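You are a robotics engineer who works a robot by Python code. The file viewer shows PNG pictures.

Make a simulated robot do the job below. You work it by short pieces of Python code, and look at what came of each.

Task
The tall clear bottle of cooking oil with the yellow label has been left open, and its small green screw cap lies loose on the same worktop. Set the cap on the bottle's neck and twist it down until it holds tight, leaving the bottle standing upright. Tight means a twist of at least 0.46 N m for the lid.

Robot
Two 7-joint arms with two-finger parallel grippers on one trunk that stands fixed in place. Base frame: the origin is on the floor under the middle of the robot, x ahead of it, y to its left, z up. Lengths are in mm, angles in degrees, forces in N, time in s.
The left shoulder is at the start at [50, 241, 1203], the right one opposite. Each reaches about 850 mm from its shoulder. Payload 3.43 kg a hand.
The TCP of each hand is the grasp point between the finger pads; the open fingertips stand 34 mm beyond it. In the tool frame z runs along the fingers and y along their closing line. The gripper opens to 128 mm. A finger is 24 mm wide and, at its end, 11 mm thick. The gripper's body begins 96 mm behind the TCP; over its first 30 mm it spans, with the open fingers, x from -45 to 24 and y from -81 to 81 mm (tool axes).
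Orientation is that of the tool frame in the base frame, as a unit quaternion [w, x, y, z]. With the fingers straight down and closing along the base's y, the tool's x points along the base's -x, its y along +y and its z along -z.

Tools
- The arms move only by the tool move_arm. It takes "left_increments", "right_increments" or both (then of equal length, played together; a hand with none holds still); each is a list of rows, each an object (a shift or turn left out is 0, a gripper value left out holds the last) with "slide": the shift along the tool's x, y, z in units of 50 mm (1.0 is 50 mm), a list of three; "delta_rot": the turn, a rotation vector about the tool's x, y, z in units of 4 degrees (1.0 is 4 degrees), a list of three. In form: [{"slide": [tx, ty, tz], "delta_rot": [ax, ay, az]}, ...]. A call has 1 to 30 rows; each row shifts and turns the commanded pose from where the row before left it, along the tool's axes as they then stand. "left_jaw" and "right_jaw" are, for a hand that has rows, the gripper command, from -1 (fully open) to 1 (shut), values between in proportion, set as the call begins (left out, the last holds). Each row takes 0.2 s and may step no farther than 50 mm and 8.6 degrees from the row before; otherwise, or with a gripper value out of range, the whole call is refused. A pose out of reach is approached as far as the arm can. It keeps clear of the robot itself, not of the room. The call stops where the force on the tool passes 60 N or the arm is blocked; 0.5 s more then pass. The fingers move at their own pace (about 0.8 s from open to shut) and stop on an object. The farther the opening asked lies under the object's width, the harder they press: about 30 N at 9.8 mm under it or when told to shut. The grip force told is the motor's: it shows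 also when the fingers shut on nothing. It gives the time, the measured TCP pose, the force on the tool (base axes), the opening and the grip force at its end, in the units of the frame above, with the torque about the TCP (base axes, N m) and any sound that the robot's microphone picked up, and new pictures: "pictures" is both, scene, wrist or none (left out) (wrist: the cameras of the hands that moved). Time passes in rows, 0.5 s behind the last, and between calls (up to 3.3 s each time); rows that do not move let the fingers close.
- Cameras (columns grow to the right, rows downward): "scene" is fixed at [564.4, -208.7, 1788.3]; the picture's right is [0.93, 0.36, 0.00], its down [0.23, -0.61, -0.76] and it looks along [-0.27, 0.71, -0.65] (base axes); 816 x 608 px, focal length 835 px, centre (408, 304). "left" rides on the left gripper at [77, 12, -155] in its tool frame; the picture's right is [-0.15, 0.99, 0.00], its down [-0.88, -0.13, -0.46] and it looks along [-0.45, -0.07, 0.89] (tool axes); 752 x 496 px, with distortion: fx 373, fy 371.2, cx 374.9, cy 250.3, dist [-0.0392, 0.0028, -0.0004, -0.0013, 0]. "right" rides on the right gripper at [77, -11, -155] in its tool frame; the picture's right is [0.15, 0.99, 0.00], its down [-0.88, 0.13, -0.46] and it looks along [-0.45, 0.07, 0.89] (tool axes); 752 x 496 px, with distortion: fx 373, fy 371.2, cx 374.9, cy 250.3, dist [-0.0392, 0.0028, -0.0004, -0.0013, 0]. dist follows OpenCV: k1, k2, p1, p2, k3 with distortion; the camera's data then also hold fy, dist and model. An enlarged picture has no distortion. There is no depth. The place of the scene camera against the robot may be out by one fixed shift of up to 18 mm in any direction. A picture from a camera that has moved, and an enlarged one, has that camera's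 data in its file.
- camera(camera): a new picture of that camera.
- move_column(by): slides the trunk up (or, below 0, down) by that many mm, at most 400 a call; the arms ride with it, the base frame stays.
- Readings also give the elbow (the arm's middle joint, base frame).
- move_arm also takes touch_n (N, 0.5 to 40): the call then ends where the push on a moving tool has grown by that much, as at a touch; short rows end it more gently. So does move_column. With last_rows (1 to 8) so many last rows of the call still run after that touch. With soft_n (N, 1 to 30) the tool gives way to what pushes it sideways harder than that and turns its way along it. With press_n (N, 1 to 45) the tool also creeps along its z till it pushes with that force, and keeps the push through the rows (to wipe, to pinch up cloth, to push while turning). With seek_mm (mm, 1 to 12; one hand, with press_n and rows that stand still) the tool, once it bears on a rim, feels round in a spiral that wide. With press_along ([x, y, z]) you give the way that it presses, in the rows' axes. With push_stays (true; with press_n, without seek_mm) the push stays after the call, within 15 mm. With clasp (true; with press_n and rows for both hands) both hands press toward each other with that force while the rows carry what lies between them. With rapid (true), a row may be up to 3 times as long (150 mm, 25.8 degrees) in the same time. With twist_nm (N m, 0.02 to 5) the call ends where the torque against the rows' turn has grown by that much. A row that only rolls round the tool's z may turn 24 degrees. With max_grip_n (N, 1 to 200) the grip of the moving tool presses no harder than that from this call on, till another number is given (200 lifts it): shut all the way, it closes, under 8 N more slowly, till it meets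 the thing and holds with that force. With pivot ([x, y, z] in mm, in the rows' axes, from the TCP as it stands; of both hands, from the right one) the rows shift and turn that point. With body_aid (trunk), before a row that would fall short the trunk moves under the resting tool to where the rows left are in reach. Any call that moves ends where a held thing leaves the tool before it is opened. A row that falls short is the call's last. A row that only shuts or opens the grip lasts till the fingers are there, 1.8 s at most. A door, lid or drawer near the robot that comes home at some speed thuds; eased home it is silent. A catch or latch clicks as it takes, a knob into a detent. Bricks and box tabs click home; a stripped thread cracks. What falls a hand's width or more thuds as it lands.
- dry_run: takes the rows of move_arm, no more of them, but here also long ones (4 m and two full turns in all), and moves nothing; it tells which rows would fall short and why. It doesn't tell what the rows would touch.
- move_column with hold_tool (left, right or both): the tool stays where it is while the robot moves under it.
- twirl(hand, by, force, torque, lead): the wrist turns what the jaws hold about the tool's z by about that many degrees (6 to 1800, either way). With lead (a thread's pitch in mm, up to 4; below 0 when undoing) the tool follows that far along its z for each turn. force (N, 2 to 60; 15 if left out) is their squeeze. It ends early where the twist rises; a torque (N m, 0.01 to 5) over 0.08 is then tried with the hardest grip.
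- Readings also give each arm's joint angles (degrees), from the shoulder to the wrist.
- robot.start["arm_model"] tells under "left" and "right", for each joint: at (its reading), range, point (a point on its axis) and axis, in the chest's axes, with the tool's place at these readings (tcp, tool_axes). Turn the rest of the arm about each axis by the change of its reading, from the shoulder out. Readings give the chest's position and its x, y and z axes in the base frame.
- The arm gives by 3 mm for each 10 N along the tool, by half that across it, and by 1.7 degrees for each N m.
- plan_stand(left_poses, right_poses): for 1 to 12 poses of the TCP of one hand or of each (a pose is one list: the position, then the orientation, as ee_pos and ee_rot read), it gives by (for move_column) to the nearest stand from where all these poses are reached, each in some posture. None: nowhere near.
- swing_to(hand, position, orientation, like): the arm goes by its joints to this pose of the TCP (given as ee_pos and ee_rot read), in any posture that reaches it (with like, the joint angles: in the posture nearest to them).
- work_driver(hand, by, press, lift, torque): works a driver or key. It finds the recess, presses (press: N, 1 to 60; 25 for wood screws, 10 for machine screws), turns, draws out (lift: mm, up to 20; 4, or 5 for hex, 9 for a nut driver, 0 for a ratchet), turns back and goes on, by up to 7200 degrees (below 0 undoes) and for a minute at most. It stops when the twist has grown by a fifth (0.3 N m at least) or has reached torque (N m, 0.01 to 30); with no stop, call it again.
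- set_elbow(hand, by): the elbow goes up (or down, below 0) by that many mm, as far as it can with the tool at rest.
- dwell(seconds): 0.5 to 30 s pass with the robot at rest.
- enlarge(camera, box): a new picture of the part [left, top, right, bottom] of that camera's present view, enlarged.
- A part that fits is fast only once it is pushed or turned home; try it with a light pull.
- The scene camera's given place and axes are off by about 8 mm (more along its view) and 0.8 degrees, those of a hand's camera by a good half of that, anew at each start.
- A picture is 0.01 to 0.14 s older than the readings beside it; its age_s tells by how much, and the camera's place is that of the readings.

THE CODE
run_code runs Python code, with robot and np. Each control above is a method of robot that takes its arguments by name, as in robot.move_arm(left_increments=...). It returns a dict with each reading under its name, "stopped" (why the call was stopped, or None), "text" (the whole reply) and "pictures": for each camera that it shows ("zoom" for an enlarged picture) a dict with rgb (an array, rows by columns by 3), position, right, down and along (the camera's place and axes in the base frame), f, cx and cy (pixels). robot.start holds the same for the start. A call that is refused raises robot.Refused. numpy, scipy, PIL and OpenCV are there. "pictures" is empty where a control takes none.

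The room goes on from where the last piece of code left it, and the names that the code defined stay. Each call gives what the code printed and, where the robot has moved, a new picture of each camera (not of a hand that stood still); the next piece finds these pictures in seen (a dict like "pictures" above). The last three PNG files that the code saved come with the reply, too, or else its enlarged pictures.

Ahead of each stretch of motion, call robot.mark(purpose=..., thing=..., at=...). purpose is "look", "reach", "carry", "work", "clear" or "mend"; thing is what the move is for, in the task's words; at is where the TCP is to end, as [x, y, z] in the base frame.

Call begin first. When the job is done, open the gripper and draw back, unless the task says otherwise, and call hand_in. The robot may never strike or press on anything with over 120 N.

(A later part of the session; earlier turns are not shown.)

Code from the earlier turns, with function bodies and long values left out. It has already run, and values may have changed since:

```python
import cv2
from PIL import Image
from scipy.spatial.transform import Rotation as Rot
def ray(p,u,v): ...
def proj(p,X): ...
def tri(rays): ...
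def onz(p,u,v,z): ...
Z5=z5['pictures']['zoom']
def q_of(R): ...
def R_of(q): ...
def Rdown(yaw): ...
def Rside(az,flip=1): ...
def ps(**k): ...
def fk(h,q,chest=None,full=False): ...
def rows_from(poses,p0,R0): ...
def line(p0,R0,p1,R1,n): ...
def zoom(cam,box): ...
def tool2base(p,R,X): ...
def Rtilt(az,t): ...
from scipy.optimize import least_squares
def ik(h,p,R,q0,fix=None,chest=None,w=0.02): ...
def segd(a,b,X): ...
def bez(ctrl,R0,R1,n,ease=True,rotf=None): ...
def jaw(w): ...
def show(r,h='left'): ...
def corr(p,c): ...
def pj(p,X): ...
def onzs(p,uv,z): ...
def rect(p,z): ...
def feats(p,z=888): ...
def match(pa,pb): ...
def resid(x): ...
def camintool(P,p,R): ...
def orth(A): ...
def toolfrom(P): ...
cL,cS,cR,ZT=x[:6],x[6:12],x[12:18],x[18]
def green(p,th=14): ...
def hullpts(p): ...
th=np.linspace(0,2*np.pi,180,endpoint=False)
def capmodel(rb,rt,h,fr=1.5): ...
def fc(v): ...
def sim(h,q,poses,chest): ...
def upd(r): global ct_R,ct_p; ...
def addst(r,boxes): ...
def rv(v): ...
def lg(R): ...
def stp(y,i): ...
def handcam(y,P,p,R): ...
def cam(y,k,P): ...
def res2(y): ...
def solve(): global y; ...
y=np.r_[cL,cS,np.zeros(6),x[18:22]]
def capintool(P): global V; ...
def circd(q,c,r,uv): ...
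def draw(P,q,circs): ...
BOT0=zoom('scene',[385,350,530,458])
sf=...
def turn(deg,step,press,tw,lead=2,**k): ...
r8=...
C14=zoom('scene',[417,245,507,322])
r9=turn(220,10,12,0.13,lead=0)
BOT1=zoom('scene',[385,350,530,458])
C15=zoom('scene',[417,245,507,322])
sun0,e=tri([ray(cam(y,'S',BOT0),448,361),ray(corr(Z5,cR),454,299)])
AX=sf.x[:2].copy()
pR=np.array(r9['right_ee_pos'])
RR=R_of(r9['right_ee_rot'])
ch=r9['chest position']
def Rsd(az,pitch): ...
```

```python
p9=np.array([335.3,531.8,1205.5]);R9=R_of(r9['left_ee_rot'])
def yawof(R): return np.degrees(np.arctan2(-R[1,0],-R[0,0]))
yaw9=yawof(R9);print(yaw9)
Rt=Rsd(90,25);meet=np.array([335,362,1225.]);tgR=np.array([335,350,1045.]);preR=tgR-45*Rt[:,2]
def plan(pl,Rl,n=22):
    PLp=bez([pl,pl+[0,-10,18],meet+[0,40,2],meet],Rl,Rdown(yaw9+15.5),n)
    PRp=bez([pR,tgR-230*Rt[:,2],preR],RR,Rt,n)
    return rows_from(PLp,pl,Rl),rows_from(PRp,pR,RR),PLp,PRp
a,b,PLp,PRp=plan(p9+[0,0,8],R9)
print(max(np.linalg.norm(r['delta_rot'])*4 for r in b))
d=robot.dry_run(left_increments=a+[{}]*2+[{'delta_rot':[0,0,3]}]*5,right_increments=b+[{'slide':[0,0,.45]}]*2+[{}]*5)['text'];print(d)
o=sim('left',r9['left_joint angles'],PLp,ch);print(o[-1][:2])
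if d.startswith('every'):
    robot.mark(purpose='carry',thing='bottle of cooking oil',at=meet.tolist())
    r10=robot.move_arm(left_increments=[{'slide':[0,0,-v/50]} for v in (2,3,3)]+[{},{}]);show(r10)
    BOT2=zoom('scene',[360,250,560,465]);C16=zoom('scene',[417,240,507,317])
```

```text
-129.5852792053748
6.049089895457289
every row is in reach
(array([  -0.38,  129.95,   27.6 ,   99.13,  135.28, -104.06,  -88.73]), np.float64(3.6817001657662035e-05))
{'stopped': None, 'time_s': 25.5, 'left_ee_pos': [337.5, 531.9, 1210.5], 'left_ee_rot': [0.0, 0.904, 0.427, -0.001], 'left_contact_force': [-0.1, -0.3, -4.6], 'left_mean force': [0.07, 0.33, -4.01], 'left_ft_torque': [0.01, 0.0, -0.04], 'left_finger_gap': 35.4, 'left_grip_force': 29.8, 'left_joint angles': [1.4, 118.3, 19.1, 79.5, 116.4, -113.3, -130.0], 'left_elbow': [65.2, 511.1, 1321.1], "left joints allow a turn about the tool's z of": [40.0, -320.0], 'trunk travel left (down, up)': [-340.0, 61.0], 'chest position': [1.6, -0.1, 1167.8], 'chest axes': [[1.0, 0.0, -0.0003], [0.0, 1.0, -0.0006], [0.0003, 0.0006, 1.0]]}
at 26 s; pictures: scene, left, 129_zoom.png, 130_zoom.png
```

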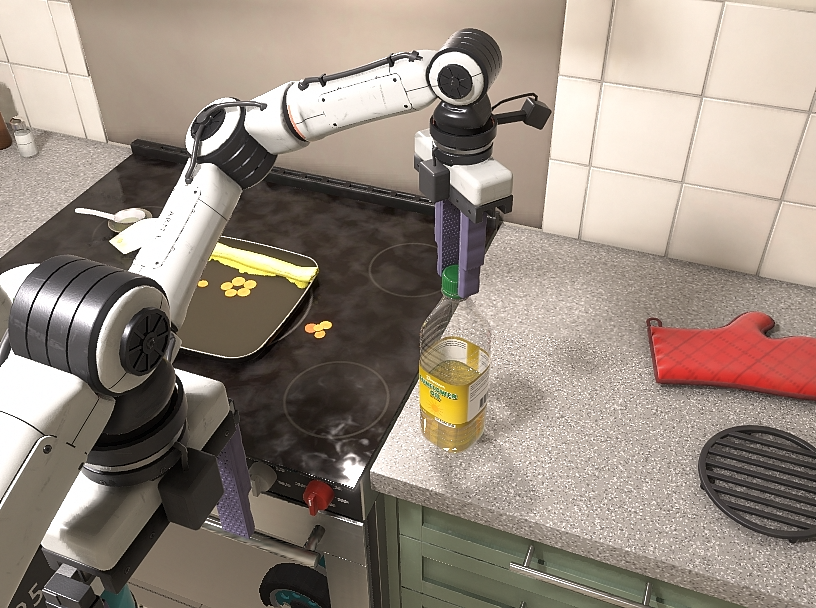

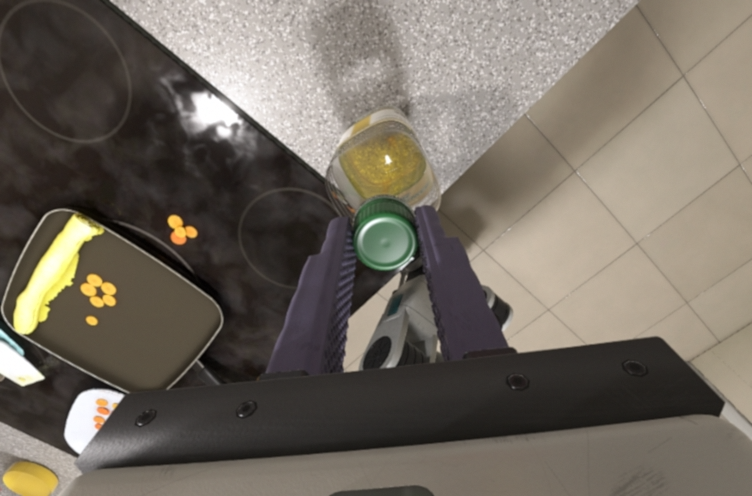

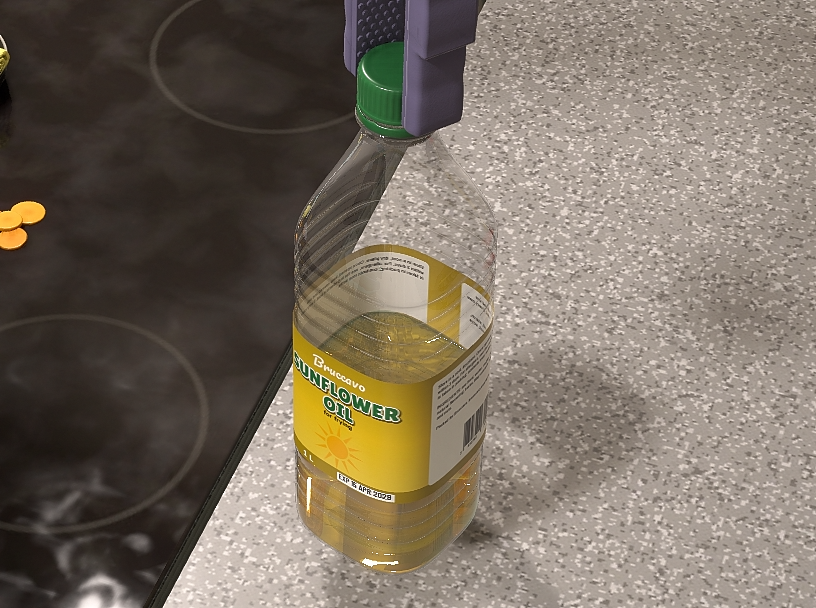

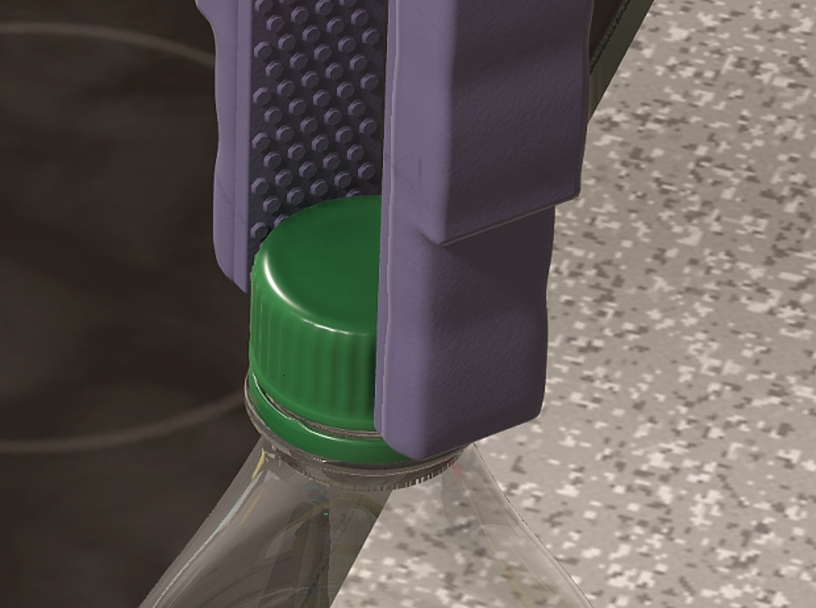

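```python
p10=np.array([336.7,532.2,1210.5]);R10=R_of(r10['left_ee_rot'])
n=24;rvR=Rot.from_matrix(RR.T@Rt).as_rotvec()
PLp=bez([p10,p10+[0,-10,18],meet+[0,40,2],meet],R10,Rdown(yaw9+15.5),n)
PRp=bez([pR,tgR-230*Rt[:,2],tgR],RR,Rt,n,rotf=lambda t:RR@Rot.from_rotvec(rvR*min(1,t/.88)).as_matrix())
a,b=rows_from(PLp,p10,R10),rows_from(PRp,pR,RR)
fp=np.array([[sx*12,sy*64,z] for sx in(-1,1) for sy in(-1,1) for z in(34,0,-40)]+[[100,-11,-140],[24,0,-96],[-45,0,-96]])
cl=[np.linalg.norm(tool2base(pr,Rr,fp)[:,:2]-pl[:2],axis=1).min().round(0) for (pl,_),(pr,Rr) in zip(PLp,PRp)];print(cl[-8:],max(np.linalg.norm(r['delta_rot'])*4 for r in b))
d=robot.dry_run(left_increments=a,right_increments=b)['text'];print(d)
if d.startswith('every') and min(cl)>58:
    robot.mark(purpose='carry',thing='bottle of cooking oil',at=meet.tolist())
    r11=robot.move_arm(left_increments=a,right_increments=b);show(r11,'both')
```

```text
[np.float64(117.0), np.float64(100.0), np.float64(86.0), np.float64(76.0), np.float64(67.0), np.float64(64.0), np.float64(64.0), np.float64(64.0)] 6.3028015848108625
every row is in reach
{'stopped': None, 'time_s': 31.4, 'left_ee_pos': [335.3, 359.6, 1228.3], 'left_ee_rot': [0.0, 0.838, 0.545, -0.003], 'left_contact_force': [0.5, -0.8, -4.2], 'left_ft_torque': [-0.01, -0.01, -0.01], 'left_finger_gap': 35.4, 'left_grip_force': 29.6, 'left_joint angles': [2.5, 135.3, 20.7, 98.7, 139.6, -100.5, -92.8], 'left_elbow': [59.9, 454.6, 1395.5], 'right_ee_pos': [336.0, 351.7, 1044.4], 'right_ee_rot': [-0.381, 0.595, 0.597, 0.38], 'right_contact_force': [-0.5, -0.3, 0.0], 'right_ft_torque': [0.0, 0.01, -0.02], 'right_finger_gap': 127.8, 'right_grip_force': 0.1, 'right_joint angles': [111.5, -16.4, -113.8, 85.4, -23.3, -1.5, -40.6], 'right_elbow': [326.7, -136.1, 1266.7], "left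 joints allow a turn about the tool's z of": [90.0, -270.0], "right joints allow a turn about the tool's z of": [350.0, -10.0], 'trunk travel left (down, up)': [-340.0, 61.0], 'chest position': [0.2, -1.3, 1167.9], 'chest axes': [[1.0, 0.0, -0.0002], [0.0, 1.0, -0.0001], [0.0002, 0.0001, 1.0]]}
at 31 s; pictures: scene, right, left
```

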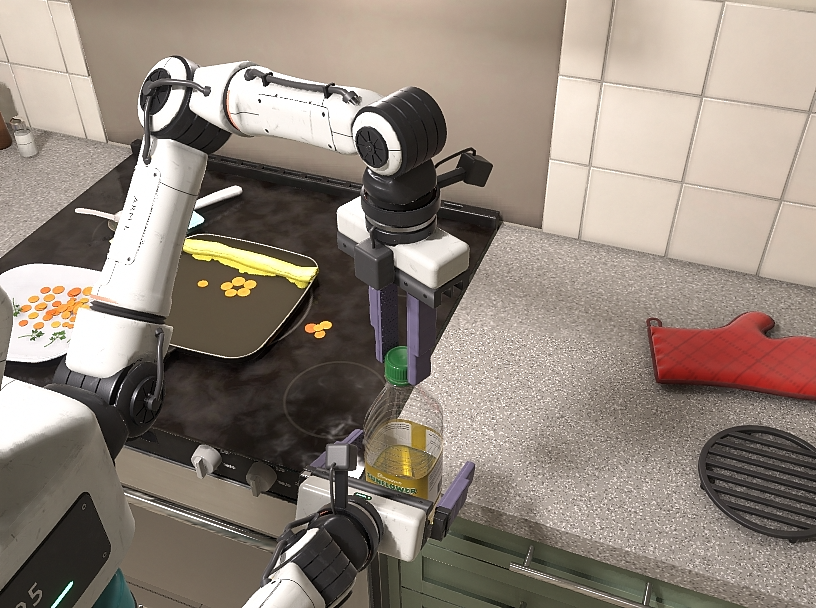

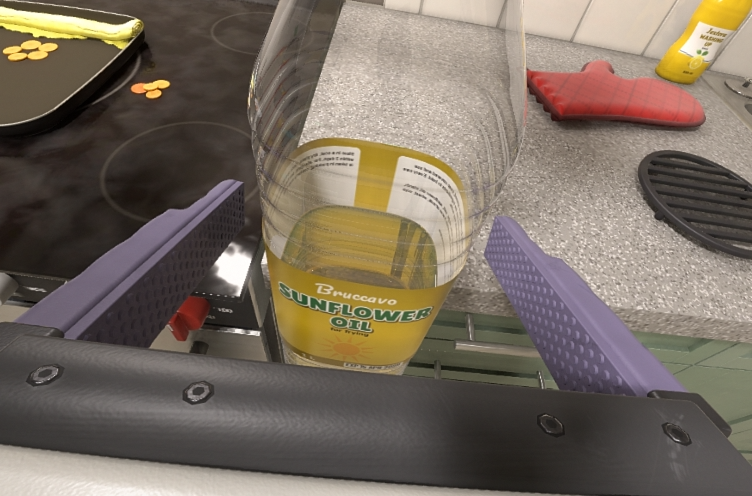

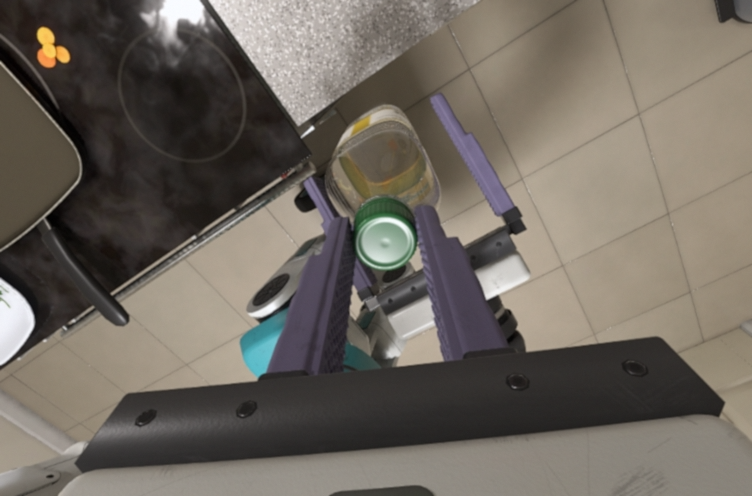

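```python
PR=seen['right'];p11=np.array(r11['right_ee_pos']);R11=R_of(r11['right_ee_rot'])
obs=np.array([(244,182),(244,225),(498,216),(484,255)],float);Xc=tool2base(p11,R11,[[11.9,-64.9,34],[-11.9,-64.9,34],[11.9,64.9,34],[-11.9,64.9,34]])
so=least_squares(lambda c:np.r_[(proj(corr(PR,c),Xc)-obs).ravel(),(c-cR)/[2,2,2,.2,.2,.2]],cR);q=corr(PR,so.x);print(so.x,so.fun[:8])
print('sun',onz(q,346,349,988.2+22.8),'back strip',onz(q,380,143,1040+22.8))
im=PR['rgb'].copy();e=3.2;cx_=np.sign(np.cos(th))*abs(np.cos(th))**(2/e)*40.3;cy_=np.sign(np.sin(th))*abs(np.sin(th))**(2/e)*40.3
for z in (985,1058):
    for u in proj(q,np.stack([336+cx_,360+cy_,0*th+z],1)): cv2.circle(im,(int(round(u[0])),int(round(u[1]))),0,(255,0,0),-1)
Image.fromarray(im[100:390,200:540]).resize((1020,870),Image.LANCZOS).save('a.png')
```

```text
[ 3.26  0.96 10.25  0.35 -0.    0.36] [-0.41 -0.37  0.29  0.28 -0.69 -0.53  0.95  0.55]
sun [ 331.42  319.15 1011.  ] back strip [ 335.35  404.1  1062.8 ]
at 31 s; pictures: a.png
```

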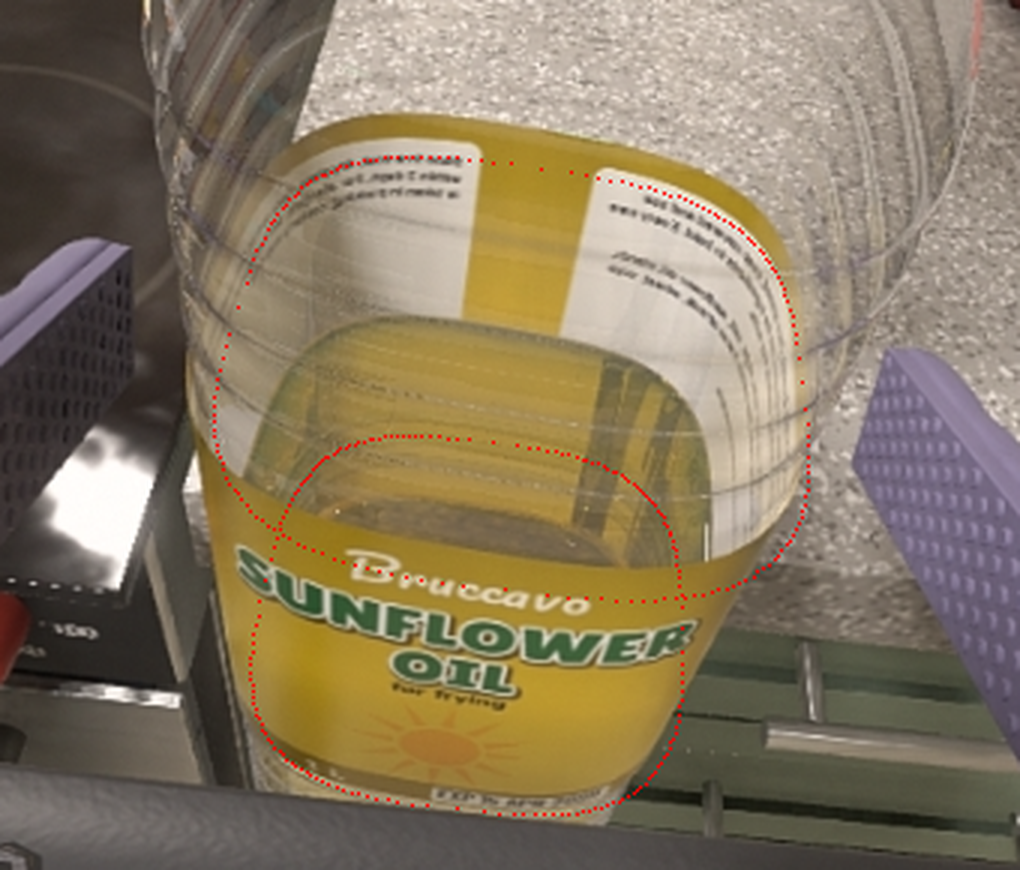

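```python
robot.mark(purpose='reach',thing='bottle of cooking oil',at=[333.6,351.7,1044.4])
r12=robot.move_arm(right_increments=[{'slide':[0,-2.3/50,0]},{},{},{},{},{}],right_jaw=1,max_grip_n=25);show(r12,'both')
T0=zoom('scene',[345,335,465,505]);T0c=zoom('scene',[365,335,440,395])
```

```text
{'stopped': None, 'time_s': 33.0, 'left_ee_pos': [335.3, 360.0, 1228.3], 'left_ee_rot': [0.0, 0.838, 0.545, -0.003], 'left_contact_force': [0.3, 0.3, -3.9], 'left_mean force': [-0.2, 0.13, -4.66], 'left_ft_torque': [0.0, 0.01, -0.02], 'left_finger_gap': 35.4, 'left_grip_force': 30.3, 'left_joint angles': [2.5, 135.3, 20.7, 98.7, 139.5, -100.5, -92.9], 'left_elbow': [59.9, 454.6, 1395.5], 'right_ee_pos': [332.5, 350.8, 1044.0], 'right_ee_rot': [-0.38, 0.596, 0.597, 0.379], 'right_contact_force': [-0.4, 0.4, -0.3], 'right_mean force': [0.28, -0.1, 0.1], 'right_ft_torque': [0.0, 0.02, -0.01], 'right_finger_gap': 88.1, 'right_grip_force': 0.0, 'right_joint angles': [112.0, -16.5, -113.9, 86.0, -23.0, -2.1, -40.4], 'right_elbow': [321.8, -136.9, 1271.6], "right joints allow a turn about the tool's z of": [350.0, 0.0], 'trunk travel left (down, up)': [-340.0, 61.0], 'chest position': [0.2, -1.2, 1167.9], 'chest axes': [[1.0, 0.0, -0.0003], [0.0, 1.0, -0.0003], [0.0003, 0.0003, 1.0]]}
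at 33 s; pictures: scene, right, 136_zoom.png, 137_zoom.png
```

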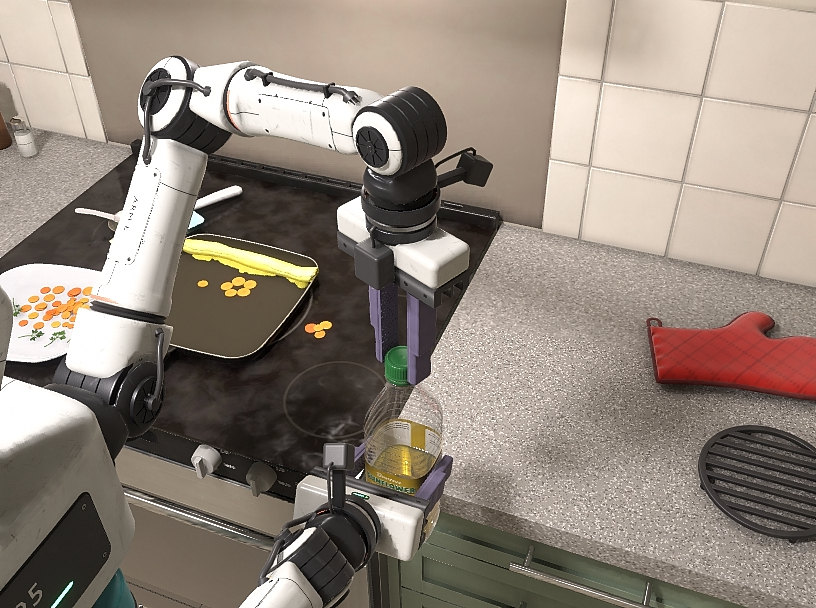

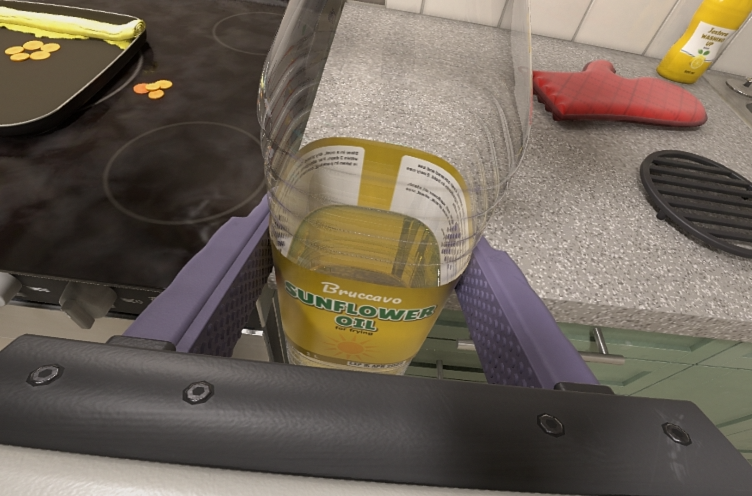

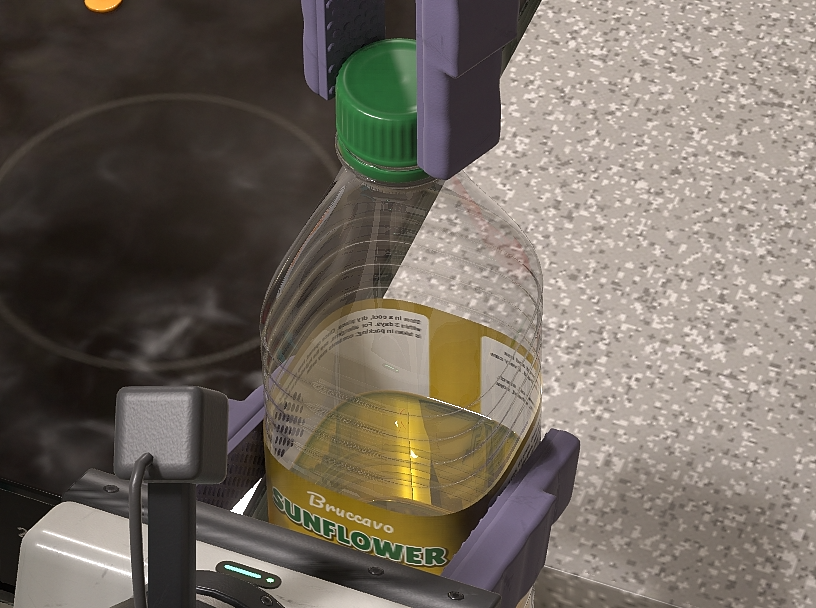

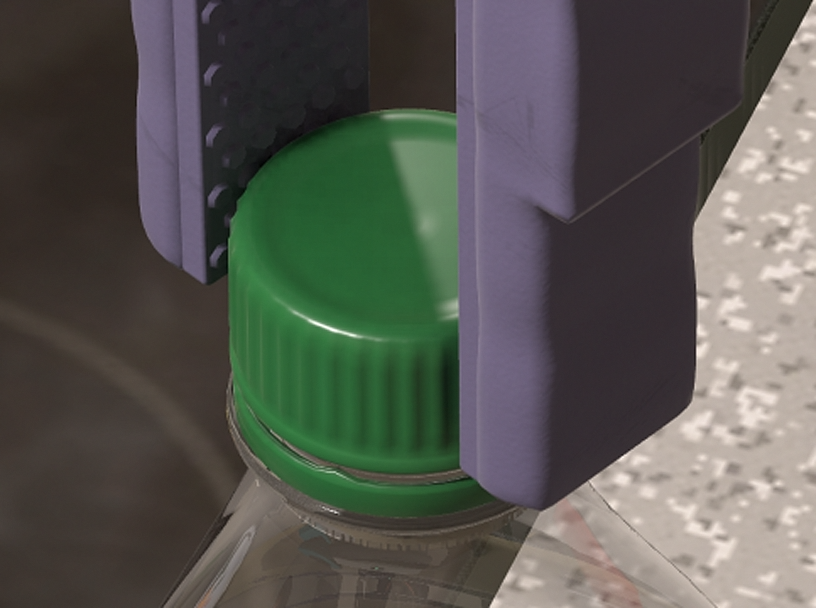

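```python
r13=robot.dwell(seconds=0.6);show(r13,'both')
```

```text
{'stopped': None, 'time_s': 33.9, 'left_ee_pos': [334.9, 360.0, 1228.6], 'left_ee_rot': [-0.001, 0.839, 0.544, -0.004], 'left_contact_force': [-0.2, -0.8, -2.6], 'left_mean force': [-0.68, -0.21, -4.08], 'left_ft_torque': [-0.05, 0.23, 0.02], 'left_finger_gap': 35.4, 'left_grip_force': 29.6, 'left_joint angles': [2.4, 135.4, 20.7, 98.6, 139.6, -100.7, -92.9], 'left_elbow': [59.9, 454.6, 1395.5], 'right_ee_pos': [332.5, 350.8, 1044.0], 'right_ee_rot': [-0.381, 0.596, 0.597, 0.377], 'right_contact_force': [1.3, 0.4, 0.1], 'right_mean force': [0.33, -0.26, -0.11], 'right_ft_torque': [0.08, -0.08, -0.02], 'right_finger_gap': 76.8, 'right_grip_force': 22.3, 'right_joint angles': [112.0, -16.5, -113.9, 85.9, -22.9, -1.9, -40.3], 'right_elbow': [321.8, -136.9, 1271.6], 'trunk travel left (down, up)': [-340.0, 61.0], 'chest position': [0.2, -1.2, 1167.9], 'chest axes': [[1.0, 0.0, -0.0002], [0.0, 1.0, -0.0003], [0.0002, 0.0003, 1.0]]}
at 34 s; pictures: scene
```

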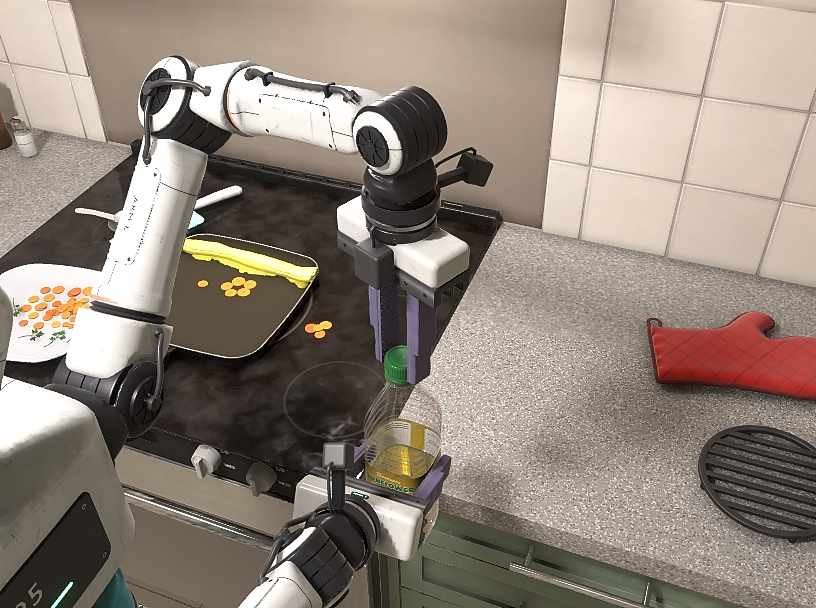

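```python
L0=zoom('left',[320,180,450,275]);Rr0=zoom('right',[240,130,520,380])
robot.mark(purpose='work',thing='green screw cap',at=[335,360,1228.2])
def tight(step,n,tw,still=0):
    r=robot.move_arm(left_increments=[{'delta_rot':[0,0,step/4],'slide':[0,0,step/360*3.2/50]}]*n+[{}]*still,twist_nm=tw,pivot=[-0.5,0,30])
    print(r['stopped'],'| yaw',round(yawof(R_of(r['left_ee_rot'])),1),{k:v for k,v in r.items() if any(w in k for w in('torque','force','gap','sound','heard','allow')) and 'stopped' not in k});return r
print(yawof(R_of(r13['left_ee_rot'])))
r14=tight(1.5,30,0.36)
L1=zoom('left',[320,180,450,275]);Rr1=zoom('right',[240,130,520,380])
Image.fromarray(np.vstack([np.hstack([L0['rgb'],L1['rgb']]),np.hstack([Rr0['rgb'],Rr1['rgb']])])).save('a.png');print(r14['text'])
```

```text
-114.08100844400548
stopped in row 3 (left hand): the torque grew by the amount asked; the commanded pose is now the measured one | yaw -118.2 {'left_contact_force': [-0.6, 0.3, -3.7], 'left_ft_torque': [-0.08, 0.21, 0.08], 'left_finger_gap': 35.4, 'left_grip_force': 30.0, 'right_contact_force': [0.1, -0.2, -1.0], 'right_ft_torque': [0.05, -0.13, -0.15], 'right_finger_gap': 76.8, 'right_grip_force': 21.8, "left joints allow a turn about the tool's z of": [90.0, -270.0]}
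time_s: 35.3
left_ee_pos: [334.3, 361.4, 1226.8]
left_ee_rot: [0.001, 0.858, 0.514, 0.0]
left_contact_force: [-0.6, 0.3, -3.7]
left_ft_torque: [-0.08, 0.21, 0.08]
left_finger_gap: 35.4
left_grip_force: 30.0
left_joint angles: [2.7, 134.2, 21.6, 99.3, 138.6, -100.9, -96.0]
left_elbow: [54.6, 456.6, 1392.1]
right_ee_pos: [332.9, 353.3, 1044.0]
right_ee_rot: [-0.375, 0.599, 0.595, 0.383]
right_contact_force: [0.1, -0.2, -1.0]
right_ft_torque: [0.05, -0.13, -0.15]
right_finger_gap: 76.8
right_grip_force: 21.8
right_joint angles: [113.1, -17.2, -114.8, 86.3, -22.2, -3.5, -39.8]
right_elbow: [322.8, -131.1, 1278.1]
left joints allow a turn about the tool's z of: [90.0, -270.0]
trunk travel left (down, up): [-340.0, 61.0]
chest position: [0.2, -1.2, 1167.9]
chest axes: [[1.0, 0.0, -0.0002], [0.0, 1.0, -0.0002], [0.0002, 0.0002, 1.0]]
stopped in row 3 (left hand): the torque grew by the amount asked; the commanded pose is now the measured one
at 35 s; pictures: scene, left, a.png
```

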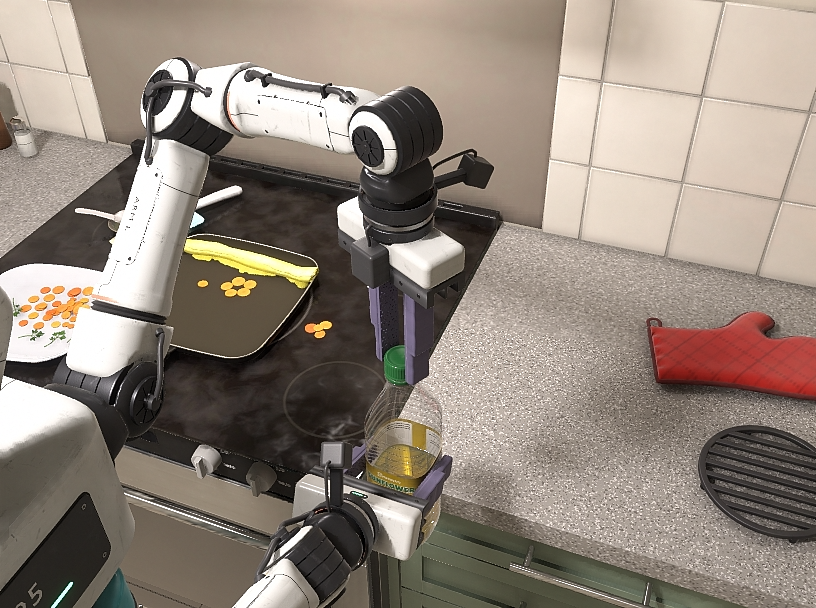

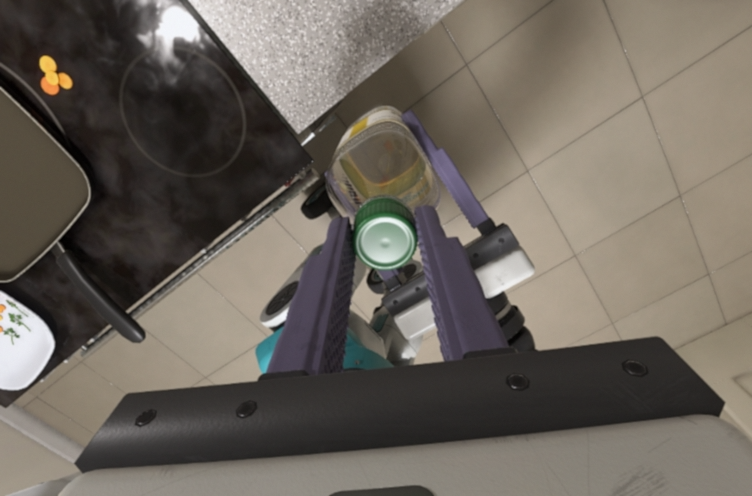

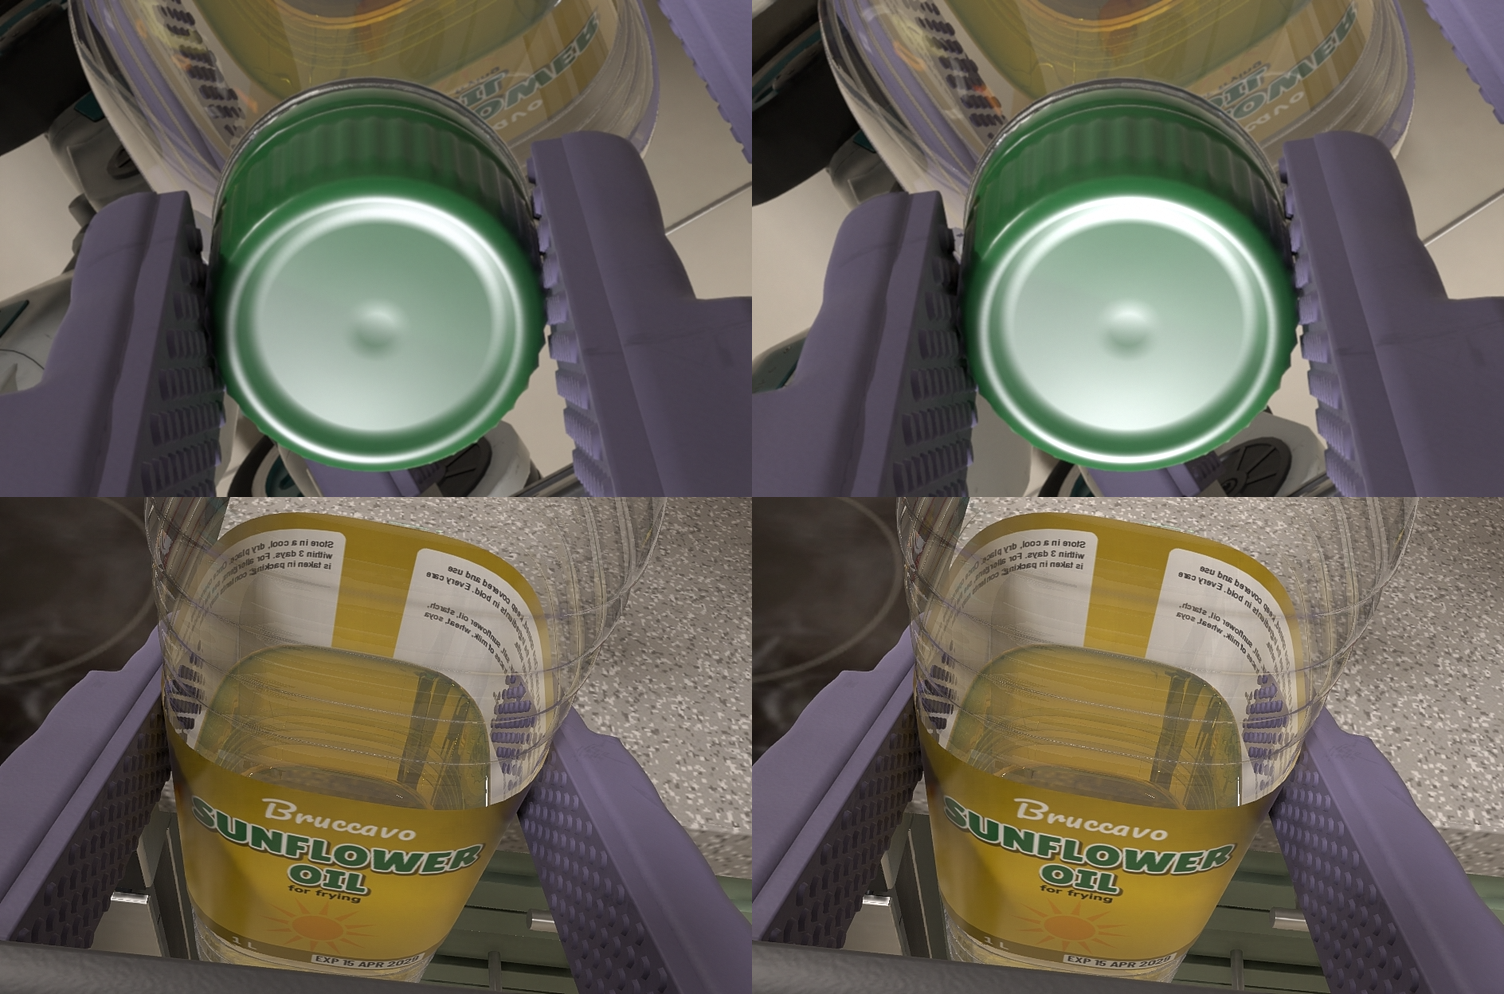

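```python
r15=tight(0.8,5,0.6,still=2)
L2=zoom('left',[320,180,450,275]);Image.fromarray(np.hstack([L0['rgb'],L2['rgb']])).save('a.png');print(r15['right_ee_rot'])
```

```text
None | yaw -121.2 {'left_contact_force': [0.7, 0.4, -5.8], 'left_mean force': [0.61, -0.1, -5.67], 'left_ft_torque': [-0.02, -0.01, 0.5], 'left_finger_gap': 35.4, 'left_grip_force': 29.6, 'right_contact_force': [-1.1, 0.6, 2.0], 'right_mean force': [-0.81, 0.72, 1.18], 'right_ft_torque': [0.02, -0.15, -0.48], 'right_finger_gap': 76.8, 'right_grip_force': 22.6, "left joints allow a turn about the tool's z of": [80.0, -280.0]}
[-0.372, 0.602, 0.591, 0.386]
at 38 s; pictures: scene, left, a.png
```

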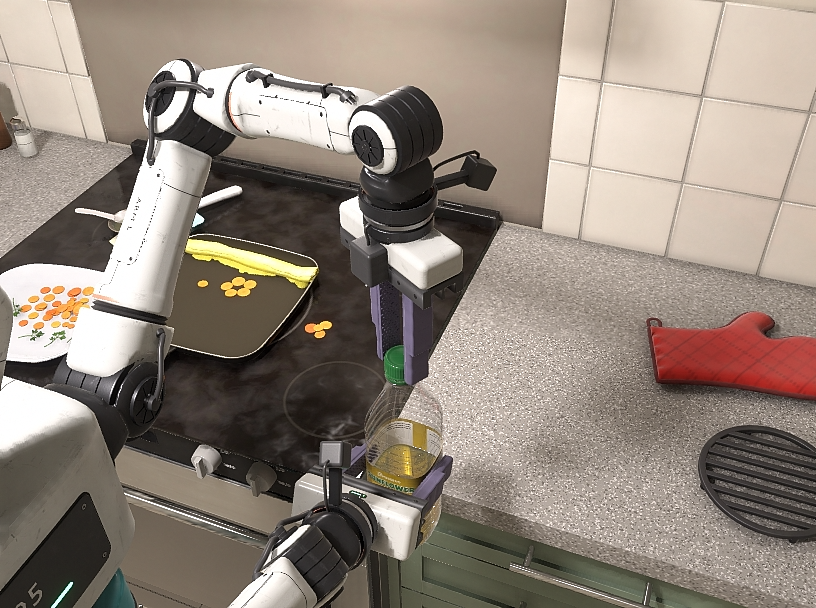

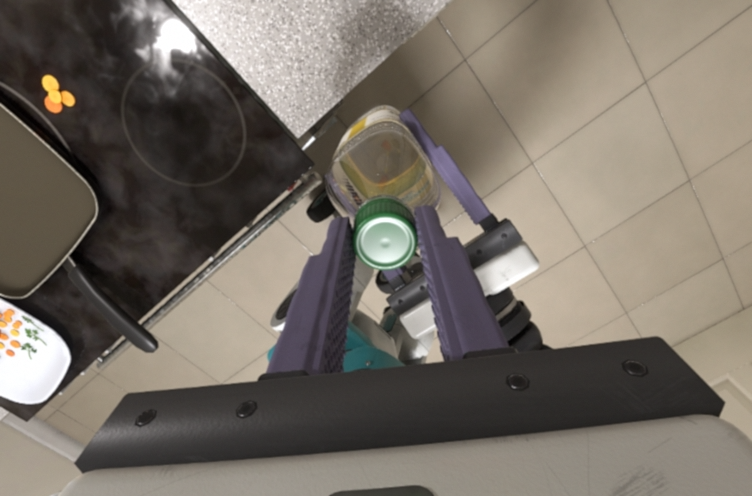

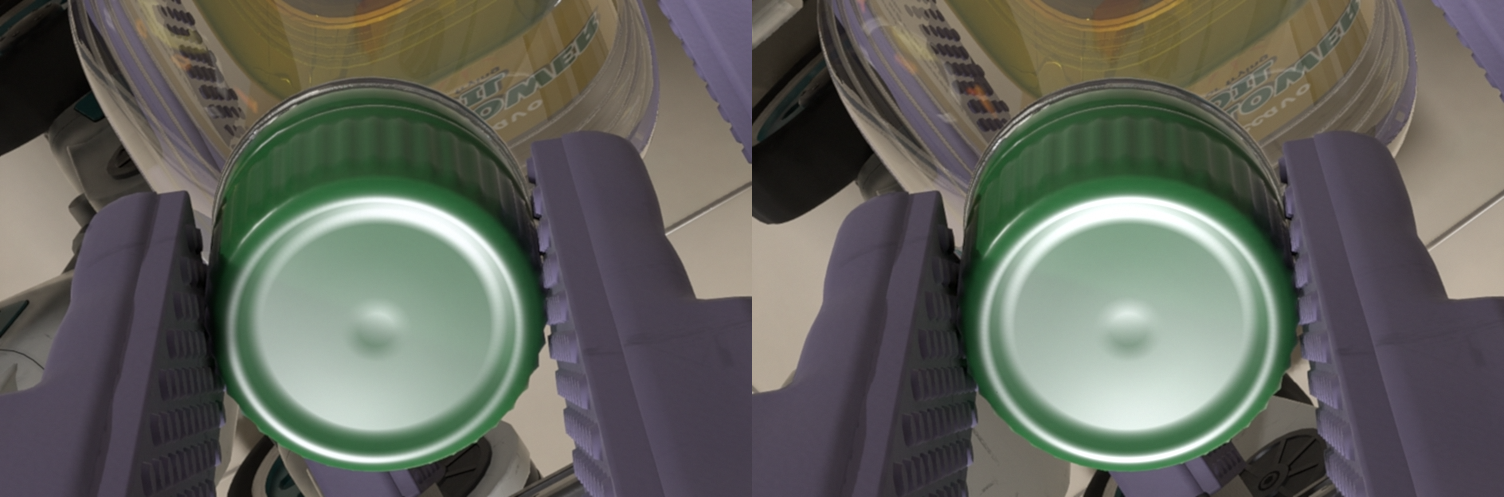

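```python
r16=tight(0.6,3,0.3,still=2)
L3=zoom('left',[320,180,450,275]);T1c=zoom('scene',[365,335,440,395])
Image.fromarray(np.hstack([L2['rgb'],L3['rgb']])).save('a.png');Image.fromarray(np.hstack([T0c['rgb'],T1c['rgb']])).save('b.png');print(r16['text'])
```

```text
None | yaw -122.9 {'left_contact_force': [1.3, 0.3, -5.6], 'left_mean force': [0.92, 0.63, -5.49], 'left_ft_torque': [0.02, 0.03, 0.56], 'left_finger_gap': 35.4, 'left_grip_force': 29.7, 'right_contact_force': [0.2, -0.4, 1.0], 'right_mean force': [-1.57, -0.39, 1.21], 'right_ft_torque': [0.1, -0.14, -0.56], 'right_finger_gap': 76.8, 'right_grip_force': 22.3, "left joints allow a turn about the tool's z of": [80.0, -280.0]}
time_s: 38.8
left_ee_pos: [333.8, 360.5, 1227.0]
left_ee_rot: [0.001, 0.878, 0.478, 0.002]
left_contact_force: [1.3, 0.3, -5.6]
left_mean force: [0.92, 0.63, -5.49]
left_ft_torque: [0.02, 0.03, 0.56]
left_finger_gap: 35.4
left_grip_force: 29.7
left_joint angles: [2.1, 133.3, 23.1, 99.3, 137.9, -101.6, -99.9]
left_elbow: [64.3, 459.1, 1386.0]
right_ee_pos: [333.3, 353.0, 1044.4]
right_ee_rot: [-0.372, 0.602, 0.591, 0.387]
right_contact_force: [0.2, -0.4, 1.0]
right_mean force: [-1.57, -0.39, 1.21]
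right_ft_torque: [0.1, -0.14, -0.56]
right_finger_gap: 76.8
right_grip_force: 22.3
right_joint angles: [114.1, -17.5, -115.3, 86.9, -21.6, -4.8, -39.2]
right_elbow: [320.7, -134.8, 1281.7]
left joints allow a turn about the tool's z of: [80.0, -280.0]
trunk travel left (down, up): [-340.0, 61.0]
chest position: [0.3, -1.2, 1167.9]
chest axes: [[1.0, 0.0, -0.0003], [0.0, 1.0, -0.0002], [0.0003, 0.0002, 1.0]]
at 39 s; pictures: scene, a.png, b.png
```

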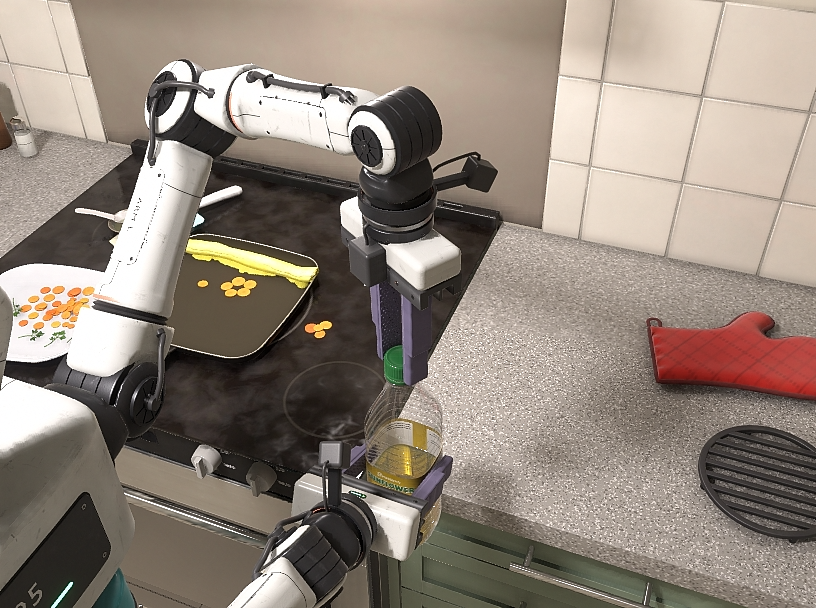

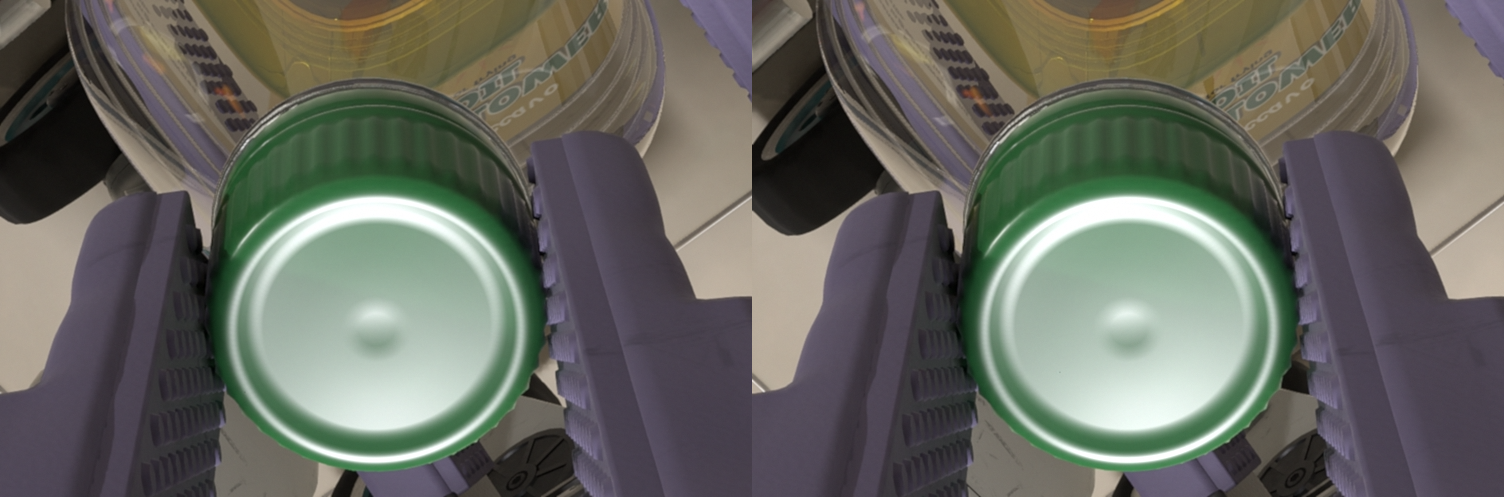

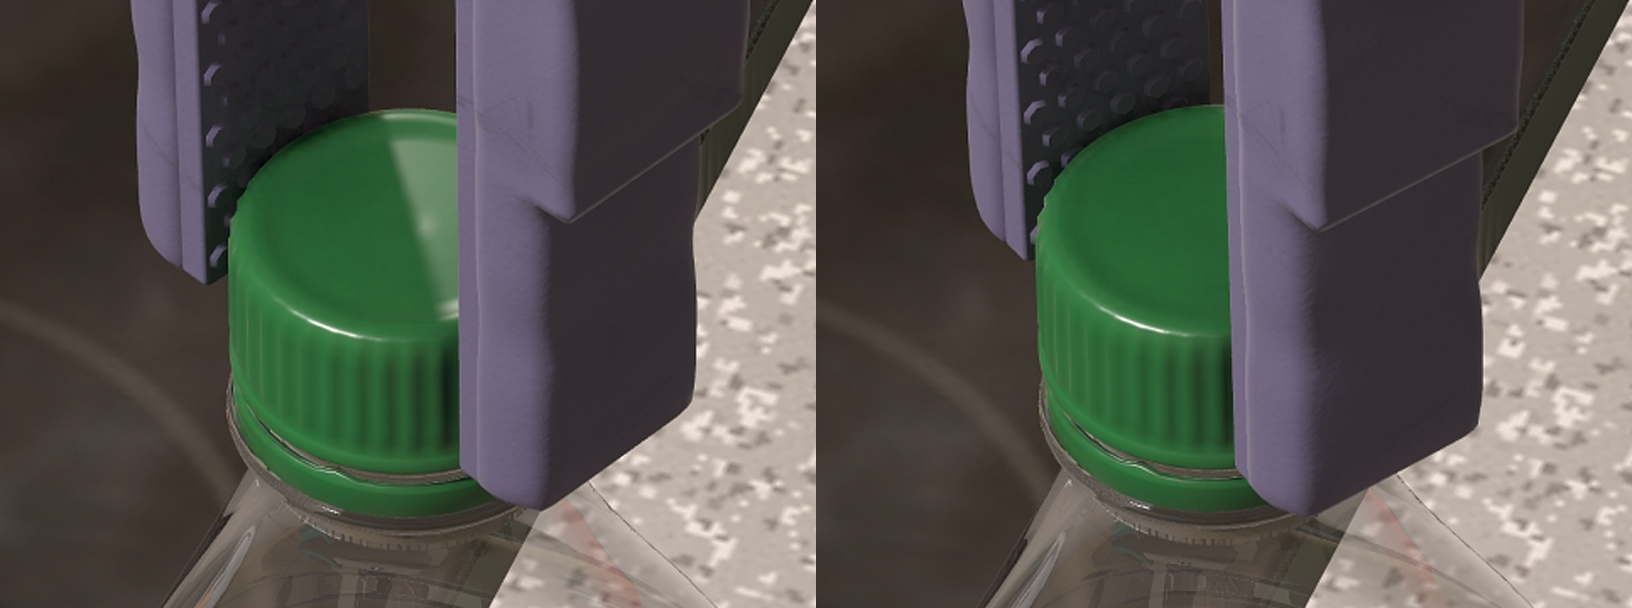

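```python
r17=tight(0.7,2,0.2,still=2)
print([l for l in r17['text'].split('\n') if not l.startswith(('left','right','chest','trunk'))])
Rr1=zoom('right',[240,130,520,380])
q=corr(Rr1,so.x)
```

```text
None | yaw -123.8 {'left_contact_force': [0.9, 0.5, -5.9], 'left_mean force': [1.18, 0.02, -6.12], 'left_ft_torque': [-0.01, -0.06, 0.55], 'left_finger_gap': 35.4, 'left_grip_force': 30.5, 'right_contact_force': [-0.8, 0.1, 0.7], 'right_mean force': [-1.05, -0.27, 0.97], 'right_ft_torque': [0.04, -0.22, -0.6], 'right_finger_gap': 76.8, 'right_grip_force': 22.5, "left joints allow a turn about the tool's z of": [80.0, -280.0]}
['time_s: 39.7']
at 40 s; pictures: scene, 155_zoom.png
```

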